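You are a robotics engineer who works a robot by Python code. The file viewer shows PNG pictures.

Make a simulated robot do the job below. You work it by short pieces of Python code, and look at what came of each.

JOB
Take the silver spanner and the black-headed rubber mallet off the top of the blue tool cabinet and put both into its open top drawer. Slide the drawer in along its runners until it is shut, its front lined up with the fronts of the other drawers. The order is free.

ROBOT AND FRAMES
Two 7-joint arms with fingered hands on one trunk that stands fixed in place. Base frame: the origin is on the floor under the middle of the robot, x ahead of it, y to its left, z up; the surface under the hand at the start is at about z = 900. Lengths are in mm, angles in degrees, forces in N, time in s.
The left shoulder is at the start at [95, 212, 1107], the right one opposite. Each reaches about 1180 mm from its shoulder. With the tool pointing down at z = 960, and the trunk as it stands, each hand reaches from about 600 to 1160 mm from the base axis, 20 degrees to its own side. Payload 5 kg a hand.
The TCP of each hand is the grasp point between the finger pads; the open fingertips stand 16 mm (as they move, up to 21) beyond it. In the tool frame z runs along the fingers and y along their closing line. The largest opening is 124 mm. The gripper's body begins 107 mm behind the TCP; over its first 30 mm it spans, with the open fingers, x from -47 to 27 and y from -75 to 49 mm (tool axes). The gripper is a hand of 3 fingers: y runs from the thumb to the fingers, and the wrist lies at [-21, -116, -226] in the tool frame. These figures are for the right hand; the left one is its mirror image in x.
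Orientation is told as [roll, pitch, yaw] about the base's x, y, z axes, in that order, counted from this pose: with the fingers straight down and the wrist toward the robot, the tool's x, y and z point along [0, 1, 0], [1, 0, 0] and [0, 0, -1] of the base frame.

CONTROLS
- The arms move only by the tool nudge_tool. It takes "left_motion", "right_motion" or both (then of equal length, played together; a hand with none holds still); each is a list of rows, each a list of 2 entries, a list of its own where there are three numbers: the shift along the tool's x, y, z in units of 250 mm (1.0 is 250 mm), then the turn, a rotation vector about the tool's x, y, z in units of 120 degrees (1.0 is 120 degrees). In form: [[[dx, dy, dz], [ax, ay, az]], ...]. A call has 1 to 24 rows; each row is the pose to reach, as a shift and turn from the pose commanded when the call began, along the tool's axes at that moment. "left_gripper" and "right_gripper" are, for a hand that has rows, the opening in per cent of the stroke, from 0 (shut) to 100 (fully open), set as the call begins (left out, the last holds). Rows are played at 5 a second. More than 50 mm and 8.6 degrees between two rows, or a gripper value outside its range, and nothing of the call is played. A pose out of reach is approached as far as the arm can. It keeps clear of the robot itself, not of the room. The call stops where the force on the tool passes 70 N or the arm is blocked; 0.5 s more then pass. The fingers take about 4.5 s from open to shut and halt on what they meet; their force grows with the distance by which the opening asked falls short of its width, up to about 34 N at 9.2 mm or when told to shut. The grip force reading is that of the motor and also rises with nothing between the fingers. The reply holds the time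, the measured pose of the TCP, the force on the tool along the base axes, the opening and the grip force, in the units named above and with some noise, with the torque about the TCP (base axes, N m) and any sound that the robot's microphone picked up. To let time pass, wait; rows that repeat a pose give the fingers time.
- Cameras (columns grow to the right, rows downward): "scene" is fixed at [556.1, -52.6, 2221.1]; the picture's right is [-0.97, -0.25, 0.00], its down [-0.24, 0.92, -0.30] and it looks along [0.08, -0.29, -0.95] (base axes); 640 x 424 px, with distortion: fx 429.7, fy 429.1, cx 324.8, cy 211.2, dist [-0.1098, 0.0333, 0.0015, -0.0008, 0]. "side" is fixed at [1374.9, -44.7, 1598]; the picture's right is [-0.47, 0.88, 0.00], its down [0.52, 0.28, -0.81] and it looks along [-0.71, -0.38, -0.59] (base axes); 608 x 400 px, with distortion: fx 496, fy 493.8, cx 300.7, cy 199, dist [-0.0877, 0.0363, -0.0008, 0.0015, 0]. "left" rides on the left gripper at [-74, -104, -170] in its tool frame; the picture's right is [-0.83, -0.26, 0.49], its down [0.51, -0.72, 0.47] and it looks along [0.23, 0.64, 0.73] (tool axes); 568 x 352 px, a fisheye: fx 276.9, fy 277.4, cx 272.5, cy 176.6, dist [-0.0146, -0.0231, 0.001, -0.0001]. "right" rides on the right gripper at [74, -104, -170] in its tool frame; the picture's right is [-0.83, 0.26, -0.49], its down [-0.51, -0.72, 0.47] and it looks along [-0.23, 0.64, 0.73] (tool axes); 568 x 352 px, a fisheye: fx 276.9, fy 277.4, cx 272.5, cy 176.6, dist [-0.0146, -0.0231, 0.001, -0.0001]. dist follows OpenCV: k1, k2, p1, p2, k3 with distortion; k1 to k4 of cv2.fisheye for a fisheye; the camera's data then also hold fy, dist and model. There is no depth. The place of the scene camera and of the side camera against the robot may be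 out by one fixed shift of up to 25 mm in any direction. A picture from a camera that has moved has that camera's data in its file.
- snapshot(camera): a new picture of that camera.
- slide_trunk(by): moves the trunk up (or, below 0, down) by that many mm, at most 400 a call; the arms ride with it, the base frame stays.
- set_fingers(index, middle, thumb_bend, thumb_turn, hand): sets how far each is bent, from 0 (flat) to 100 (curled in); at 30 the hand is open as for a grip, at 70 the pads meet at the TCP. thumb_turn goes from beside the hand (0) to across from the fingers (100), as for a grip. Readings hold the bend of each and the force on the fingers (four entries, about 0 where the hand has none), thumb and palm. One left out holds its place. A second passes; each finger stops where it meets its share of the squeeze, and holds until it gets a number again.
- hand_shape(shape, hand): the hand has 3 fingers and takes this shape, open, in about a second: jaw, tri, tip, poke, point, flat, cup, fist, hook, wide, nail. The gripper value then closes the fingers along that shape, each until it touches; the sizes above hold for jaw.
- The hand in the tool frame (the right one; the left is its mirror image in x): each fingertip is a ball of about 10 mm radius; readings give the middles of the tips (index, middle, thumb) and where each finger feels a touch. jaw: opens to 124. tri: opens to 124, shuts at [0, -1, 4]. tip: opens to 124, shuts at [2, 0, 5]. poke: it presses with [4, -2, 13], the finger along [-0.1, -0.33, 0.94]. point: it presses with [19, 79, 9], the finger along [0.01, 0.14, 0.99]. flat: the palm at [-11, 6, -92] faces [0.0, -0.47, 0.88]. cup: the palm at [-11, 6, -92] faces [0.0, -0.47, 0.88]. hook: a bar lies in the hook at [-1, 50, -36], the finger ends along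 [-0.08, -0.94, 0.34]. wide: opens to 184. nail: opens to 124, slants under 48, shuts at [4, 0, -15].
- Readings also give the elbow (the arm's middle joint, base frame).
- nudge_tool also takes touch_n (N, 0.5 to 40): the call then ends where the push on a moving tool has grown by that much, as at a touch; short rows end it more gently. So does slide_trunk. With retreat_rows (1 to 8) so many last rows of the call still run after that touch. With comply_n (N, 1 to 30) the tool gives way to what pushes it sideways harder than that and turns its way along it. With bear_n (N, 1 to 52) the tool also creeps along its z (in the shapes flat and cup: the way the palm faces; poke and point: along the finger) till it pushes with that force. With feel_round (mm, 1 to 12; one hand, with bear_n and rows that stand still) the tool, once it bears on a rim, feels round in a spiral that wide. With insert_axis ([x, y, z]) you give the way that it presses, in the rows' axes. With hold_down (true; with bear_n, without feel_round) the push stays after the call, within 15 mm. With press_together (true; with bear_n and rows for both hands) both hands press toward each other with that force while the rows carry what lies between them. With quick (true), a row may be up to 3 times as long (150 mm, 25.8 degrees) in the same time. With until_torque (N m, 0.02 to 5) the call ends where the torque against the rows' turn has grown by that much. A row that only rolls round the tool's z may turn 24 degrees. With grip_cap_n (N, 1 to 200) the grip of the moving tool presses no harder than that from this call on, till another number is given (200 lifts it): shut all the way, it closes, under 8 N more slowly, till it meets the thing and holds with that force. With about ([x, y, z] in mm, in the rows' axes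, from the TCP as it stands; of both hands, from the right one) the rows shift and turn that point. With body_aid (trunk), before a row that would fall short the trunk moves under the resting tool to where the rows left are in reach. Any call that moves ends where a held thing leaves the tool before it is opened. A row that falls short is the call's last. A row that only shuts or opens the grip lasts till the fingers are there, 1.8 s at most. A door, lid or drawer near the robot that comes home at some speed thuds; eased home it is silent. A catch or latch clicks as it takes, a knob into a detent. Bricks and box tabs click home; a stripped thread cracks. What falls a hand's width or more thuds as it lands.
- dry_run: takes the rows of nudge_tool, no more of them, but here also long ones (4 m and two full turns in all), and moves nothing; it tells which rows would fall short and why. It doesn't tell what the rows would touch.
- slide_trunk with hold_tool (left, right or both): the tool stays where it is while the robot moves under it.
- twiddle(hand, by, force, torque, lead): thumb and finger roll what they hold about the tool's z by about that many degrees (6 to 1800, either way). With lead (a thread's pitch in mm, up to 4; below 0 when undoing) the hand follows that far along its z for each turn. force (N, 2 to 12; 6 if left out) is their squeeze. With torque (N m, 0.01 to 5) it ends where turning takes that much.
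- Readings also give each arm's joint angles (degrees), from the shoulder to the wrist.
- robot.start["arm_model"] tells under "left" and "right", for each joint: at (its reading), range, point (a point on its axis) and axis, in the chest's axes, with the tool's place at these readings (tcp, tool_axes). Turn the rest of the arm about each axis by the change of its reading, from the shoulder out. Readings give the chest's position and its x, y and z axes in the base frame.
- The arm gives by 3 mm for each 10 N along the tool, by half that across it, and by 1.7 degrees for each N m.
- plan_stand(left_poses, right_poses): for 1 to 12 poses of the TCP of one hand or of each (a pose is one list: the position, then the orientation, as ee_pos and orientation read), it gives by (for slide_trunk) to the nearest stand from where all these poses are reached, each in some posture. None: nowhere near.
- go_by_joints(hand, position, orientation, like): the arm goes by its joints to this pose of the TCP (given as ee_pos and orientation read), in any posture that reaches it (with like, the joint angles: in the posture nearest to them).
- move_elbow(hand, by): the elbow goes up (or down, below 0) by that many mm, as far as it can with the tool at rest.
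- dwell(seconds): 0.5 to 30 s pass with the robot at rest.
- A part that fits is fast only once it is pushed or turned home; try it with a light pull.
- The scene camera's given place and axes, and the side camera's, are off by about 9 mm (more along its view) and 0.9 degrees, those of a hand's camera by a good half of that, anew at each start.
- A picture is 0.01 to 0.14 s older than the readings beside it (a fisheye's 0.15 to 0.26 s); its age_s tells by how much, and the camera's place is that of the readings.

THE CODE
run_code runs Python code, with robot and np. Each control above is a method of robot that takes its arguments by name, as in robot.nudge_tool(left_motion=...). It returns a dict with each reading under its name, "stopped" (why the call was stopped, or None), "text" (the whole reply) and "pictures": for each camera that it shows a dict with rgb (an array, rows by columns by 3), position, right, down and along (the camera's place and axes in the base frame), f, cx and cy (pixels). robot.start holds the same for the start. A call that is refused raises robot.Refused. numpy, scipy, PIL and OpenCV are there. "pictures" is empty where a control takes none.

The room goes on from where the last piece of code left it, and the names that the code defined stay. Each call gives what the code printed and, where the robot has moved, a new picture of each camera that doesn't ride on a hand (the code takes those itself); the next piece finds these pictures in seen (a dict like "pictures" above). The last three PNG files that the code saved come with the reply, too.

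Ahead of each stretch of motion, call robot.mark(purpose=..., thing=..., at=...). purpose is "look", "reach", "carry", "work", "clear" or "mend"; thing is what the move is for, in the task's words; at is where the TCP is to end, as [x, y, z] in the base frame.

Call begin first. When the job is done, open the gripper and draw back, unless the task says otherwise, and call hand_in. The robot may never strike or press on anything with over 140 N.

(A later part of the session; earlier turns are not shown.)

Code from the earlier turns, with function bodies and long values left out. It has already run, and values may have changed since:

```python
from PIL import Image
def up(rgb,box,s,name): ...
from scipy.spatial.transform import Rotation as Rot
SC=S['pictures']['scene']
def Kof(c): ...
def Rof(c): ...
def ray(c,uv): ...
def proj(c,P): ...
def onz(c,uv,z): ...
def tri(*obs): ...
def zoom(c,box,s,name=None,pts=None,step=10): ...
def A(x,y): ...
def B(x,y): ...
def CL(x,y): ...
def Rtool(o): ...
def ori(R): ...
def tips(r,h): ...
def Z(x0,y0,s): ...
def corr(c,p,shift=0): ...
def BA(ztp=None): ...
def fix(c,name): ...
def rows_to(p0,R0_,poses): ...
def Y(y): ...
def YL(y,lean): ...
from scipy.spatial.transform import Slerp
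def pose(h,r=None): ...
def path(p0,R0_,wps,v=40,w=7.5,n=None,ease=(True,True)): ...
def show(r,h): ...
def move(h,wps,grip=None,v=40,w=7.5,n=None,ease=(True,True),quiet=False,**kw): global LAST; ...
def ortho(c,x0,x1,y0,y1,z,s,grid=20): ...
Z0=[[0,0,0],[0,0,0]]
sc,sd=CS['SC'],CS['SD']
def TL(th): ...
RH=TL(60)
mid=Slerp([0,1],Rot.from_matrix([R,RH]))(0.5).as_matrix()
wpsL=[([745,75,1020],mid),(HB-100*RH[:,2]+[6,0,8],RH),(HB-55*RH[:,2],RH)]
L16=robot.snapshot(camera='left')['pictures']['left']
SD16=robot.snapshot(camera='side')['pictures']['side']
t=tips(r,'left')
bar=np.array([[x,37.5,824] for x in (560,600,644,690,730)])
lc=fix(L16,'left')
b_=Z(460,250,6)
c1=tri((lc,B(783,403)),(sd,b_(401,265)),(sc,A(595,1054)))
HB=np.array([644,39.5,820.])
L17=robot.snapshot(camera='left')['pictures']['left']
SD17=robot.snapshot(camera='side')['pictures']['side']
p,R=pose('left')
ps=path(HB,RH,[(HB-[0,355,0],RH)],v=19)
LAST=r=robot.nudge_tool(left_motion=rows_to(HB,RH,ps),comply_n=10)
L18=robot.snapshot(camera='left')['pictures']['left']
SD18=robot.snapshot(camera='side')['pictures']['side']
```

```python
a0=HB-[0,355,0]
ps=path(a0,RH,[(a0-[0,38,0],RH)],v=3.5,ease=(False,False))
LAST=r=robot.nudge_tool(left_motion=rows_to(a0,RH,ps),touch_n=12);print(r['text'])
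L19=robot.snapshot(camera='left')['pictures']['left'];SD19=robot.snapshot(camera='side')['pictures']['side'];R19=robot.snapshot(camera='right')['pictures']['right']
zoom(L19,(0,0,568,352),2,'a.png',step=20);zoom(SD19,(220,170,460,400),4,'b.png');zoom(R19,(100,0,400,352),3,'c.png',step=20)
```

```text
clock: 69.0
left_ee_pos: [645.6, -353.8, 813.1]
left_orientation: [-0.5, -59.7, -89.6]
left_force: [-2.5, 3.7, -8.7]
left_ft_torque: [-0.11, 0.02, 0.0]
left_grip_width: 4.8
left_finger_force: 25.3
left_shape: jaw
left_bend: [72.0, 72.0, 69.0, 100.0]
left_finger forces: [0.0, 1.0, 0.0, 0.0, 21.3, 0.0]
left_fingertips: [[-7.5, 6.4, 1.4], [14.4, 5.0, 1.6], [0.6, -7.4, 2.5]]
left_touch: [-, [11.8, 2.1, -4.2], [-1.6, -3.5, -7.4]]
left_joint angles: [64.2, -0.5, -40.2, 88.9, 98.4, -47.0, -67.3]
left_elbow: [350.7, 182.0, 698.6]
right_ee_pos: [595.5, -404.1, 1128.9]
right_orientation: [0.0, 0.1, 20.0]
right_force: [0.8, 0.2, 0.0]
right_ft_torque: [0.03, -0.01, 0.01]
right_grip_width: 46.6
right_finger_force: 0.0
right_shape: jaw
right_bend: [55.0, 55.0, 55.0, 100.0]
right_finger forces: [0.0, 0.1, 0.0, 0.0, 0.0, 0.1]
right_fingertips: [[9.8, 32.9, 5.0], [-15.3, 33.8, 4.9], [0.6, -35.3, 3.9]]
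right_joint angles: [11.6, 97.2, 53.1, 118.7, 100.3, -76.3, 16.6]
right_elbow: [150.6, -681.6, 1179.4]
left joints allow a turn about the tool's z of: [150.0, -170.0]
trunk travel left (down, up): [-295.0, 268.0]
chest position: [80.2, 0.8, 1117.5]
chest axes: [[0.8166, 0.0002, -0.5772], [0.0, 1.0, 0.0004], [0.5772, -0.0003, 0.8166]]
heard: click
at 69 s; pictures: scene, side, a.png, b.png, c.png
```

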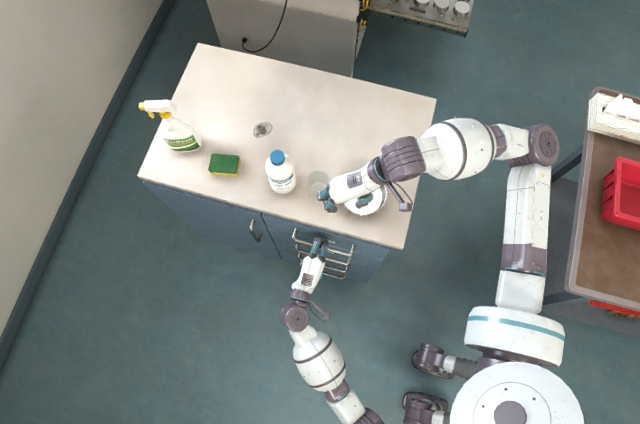

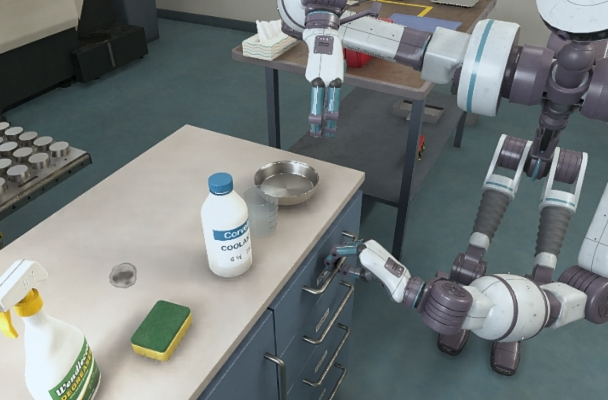

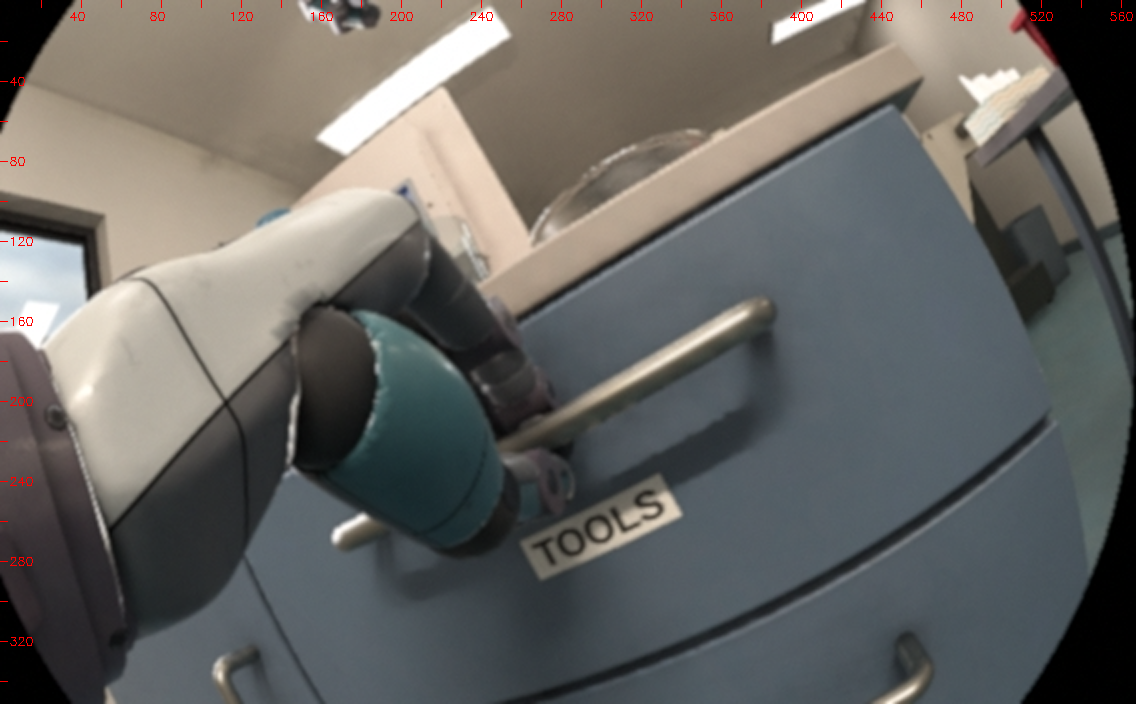

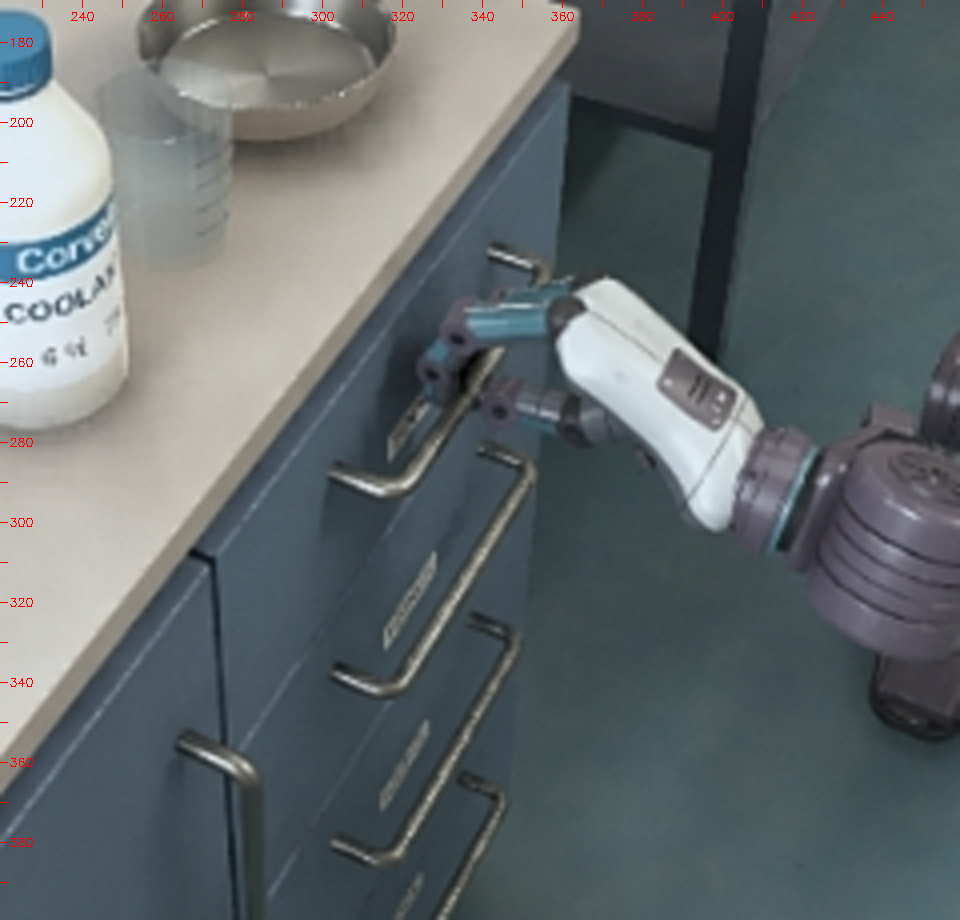

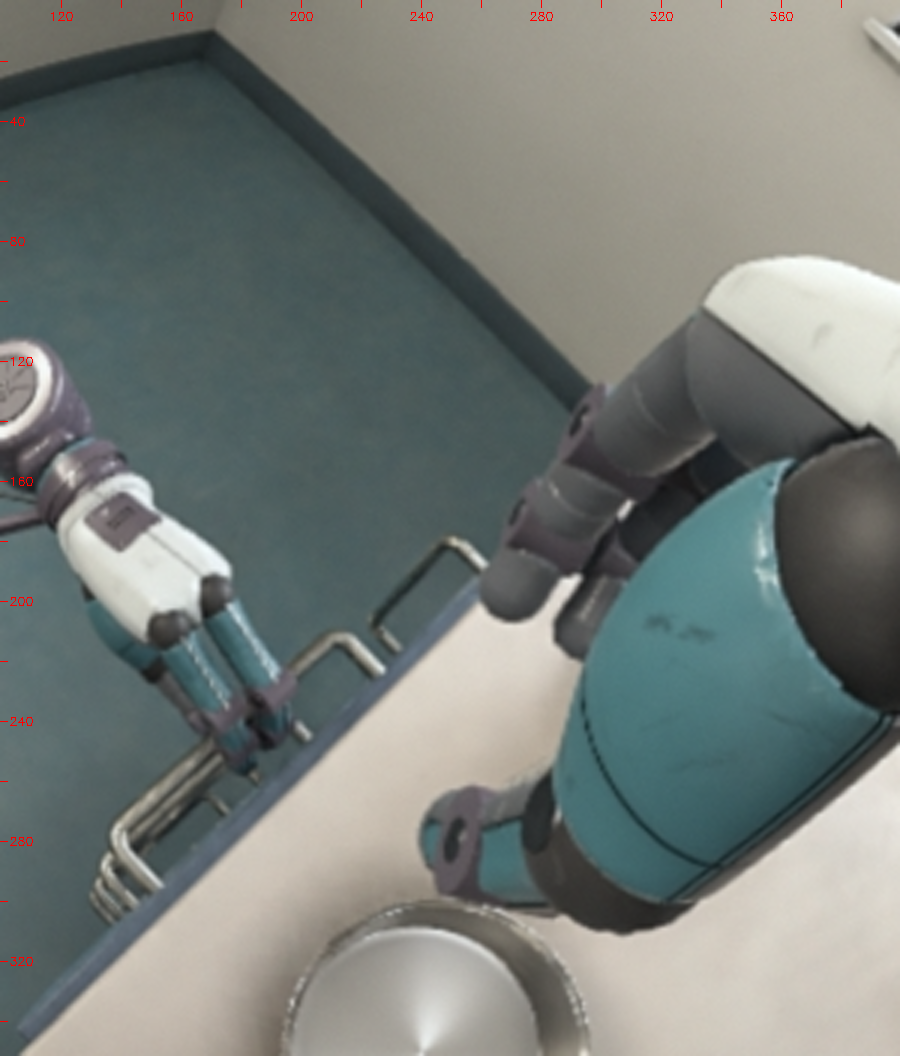

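```python
robot.mark(purpose='clear',thing='top drawer',at=[650,-170,930])
p,R=pose('left')
ps=[(p,R)]*4+[(p-s*R[:,2],R) for s in (3,9,19,33,50)]
LAST=r=robot.nudge_tool(left_motion=rows_to(p,R,ps),left_gripper=26);print(r['left_ee_pos'],r['left_force'],r['left_grip_width'],r['stopped'],r.get('heard'))
if r['stopped'] is None and np.linalg.norm(r['left_force'])<3:
    r=move('left',[([650,-170,930],RH)],grip=100,v=24,ease=(False,True))
L20=robot.snapshot(camera='left')['pictures']['left'];SD20=robot.snapshot(camera='side')['pictures']['side'];R20=robot.snapshot(camera='right')['pictures']['right'];SC20=robot.snapshot(camera='scene')['pictures']['scene']
zoom(SD20,(240,270,380,400),8,'a.png');zoom(R20,(90,160,290,352),5,'b.png',step=20)
Image.fromarray(np.hstack([zoom(SC,(120,20,460,300),2,step=50),zoom(SC20,(120,20,460,300),2,step=50)])).save('c.png')
```

```text
[646.5, -310.8, 845.1] [0.4, 0.0, 0.4] 30.7 None None
rows 8
t 75.0 stopped None
   left_ee_pos [647.7, -169.1, 927.6]
   left_orientation [0.4, -60.1, -90.2]
   left_force [-0.5, -0.6, -0.2]
   left_ft_torque [-0.02, 0.03, 0.02]
   left_grip_width 121.5
   left_finger_force 0.0
   left_shape jaw
   left_bend [31.0, 30.0, 30.0, 98.0]
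   left_finger forces [0.0, 0.0, 0.0, 0.0, 0.0, 0.0]
   left_fingertips [[-9.0, 71.5, 4.3], [15.1, 72.3, 5.6], [0.1, -71.7, 2.4]]
   left_joint angles [68.6, 18.5, -34.3, 106.3, 108.3, -48.6, -54.5]
   left_elbow [370.2, 342.2, 735.3]
at 75 s; pictures: scene, side, a.png, b.png, c.png
```

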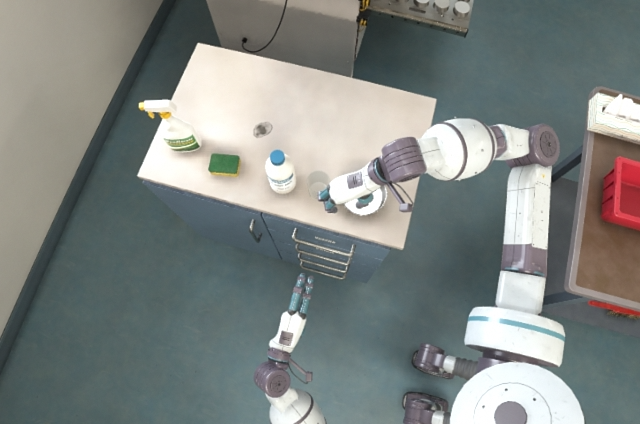

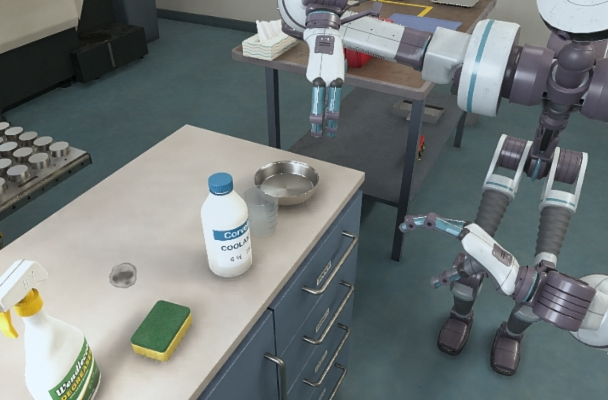

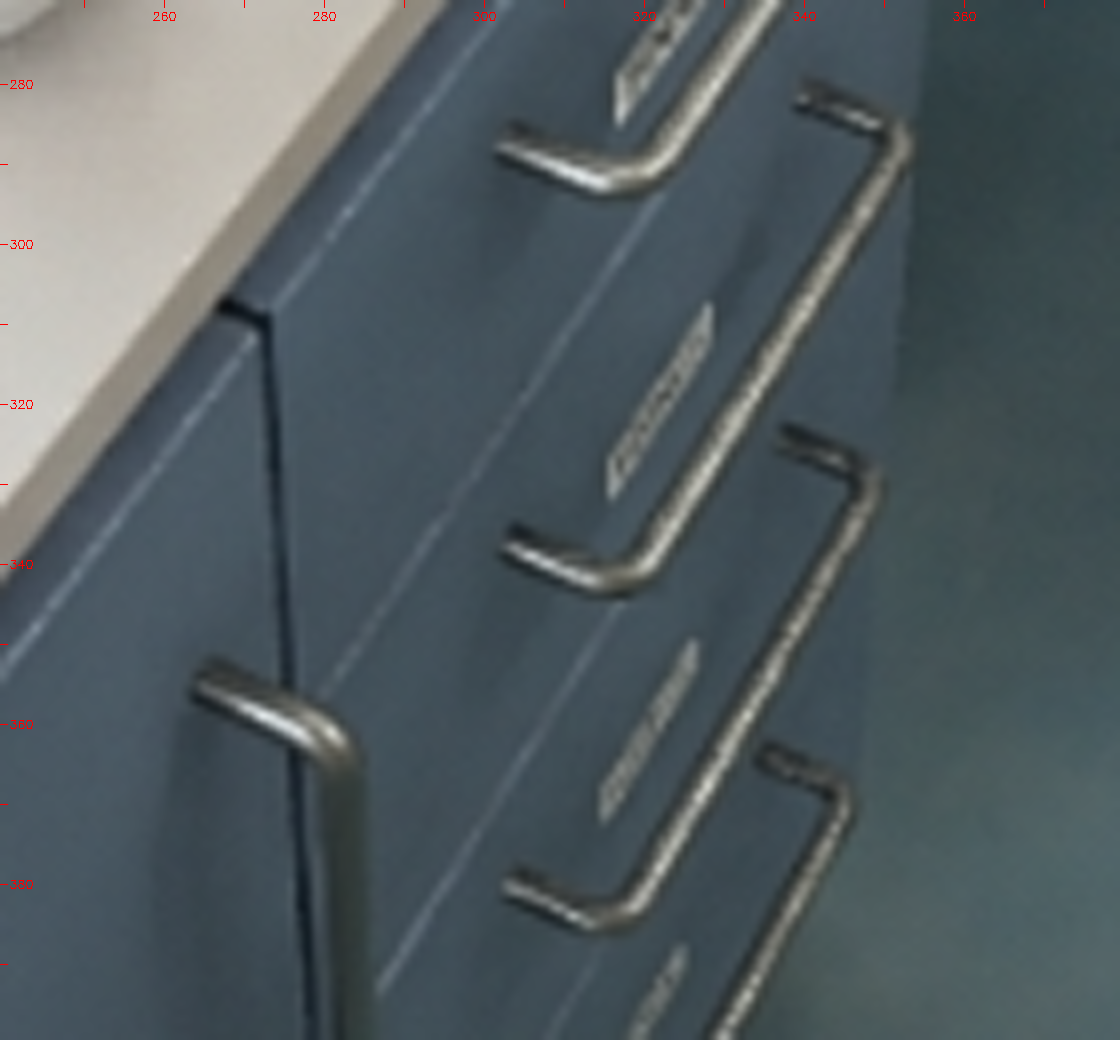

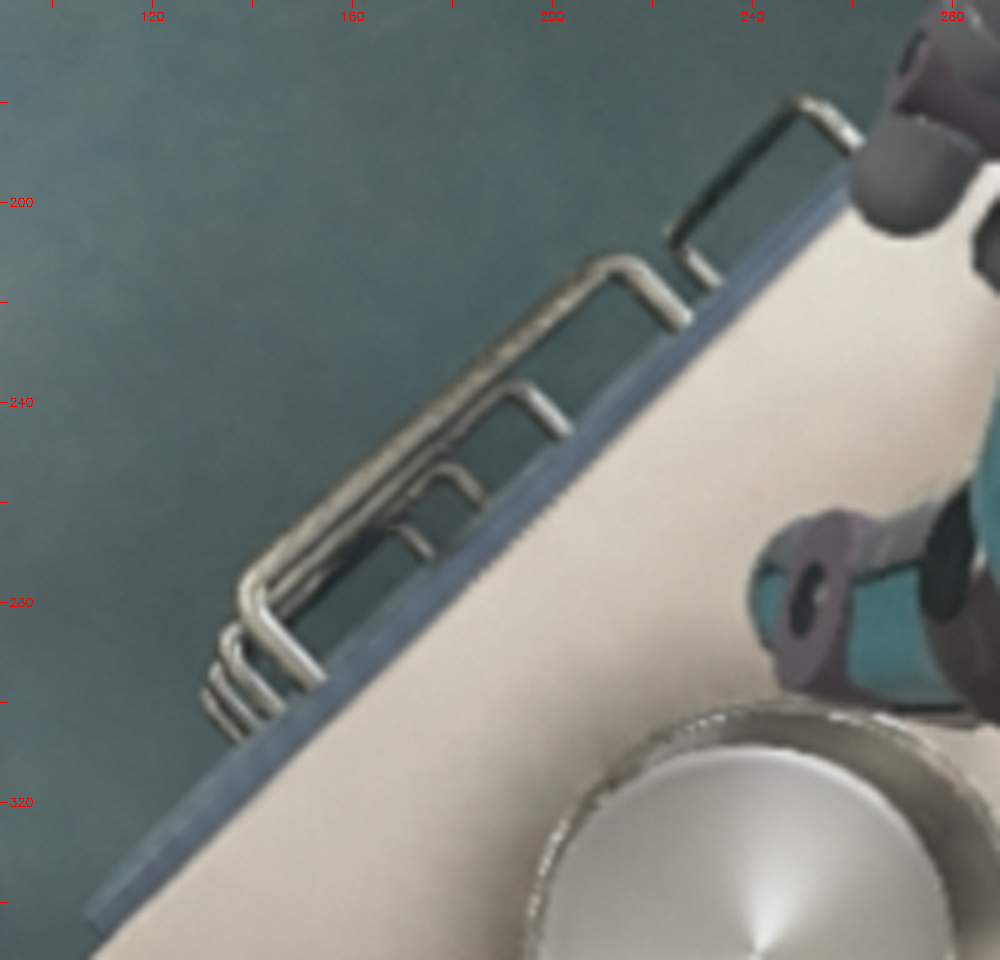

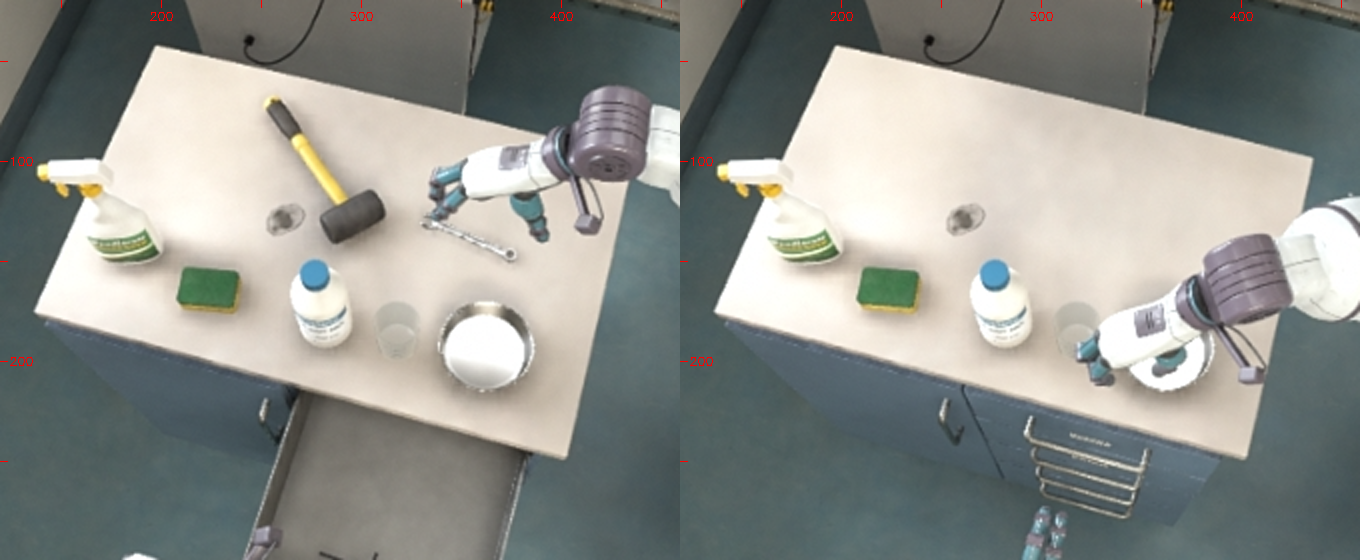

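Request:
hand_in()

```text
Handed in.
```

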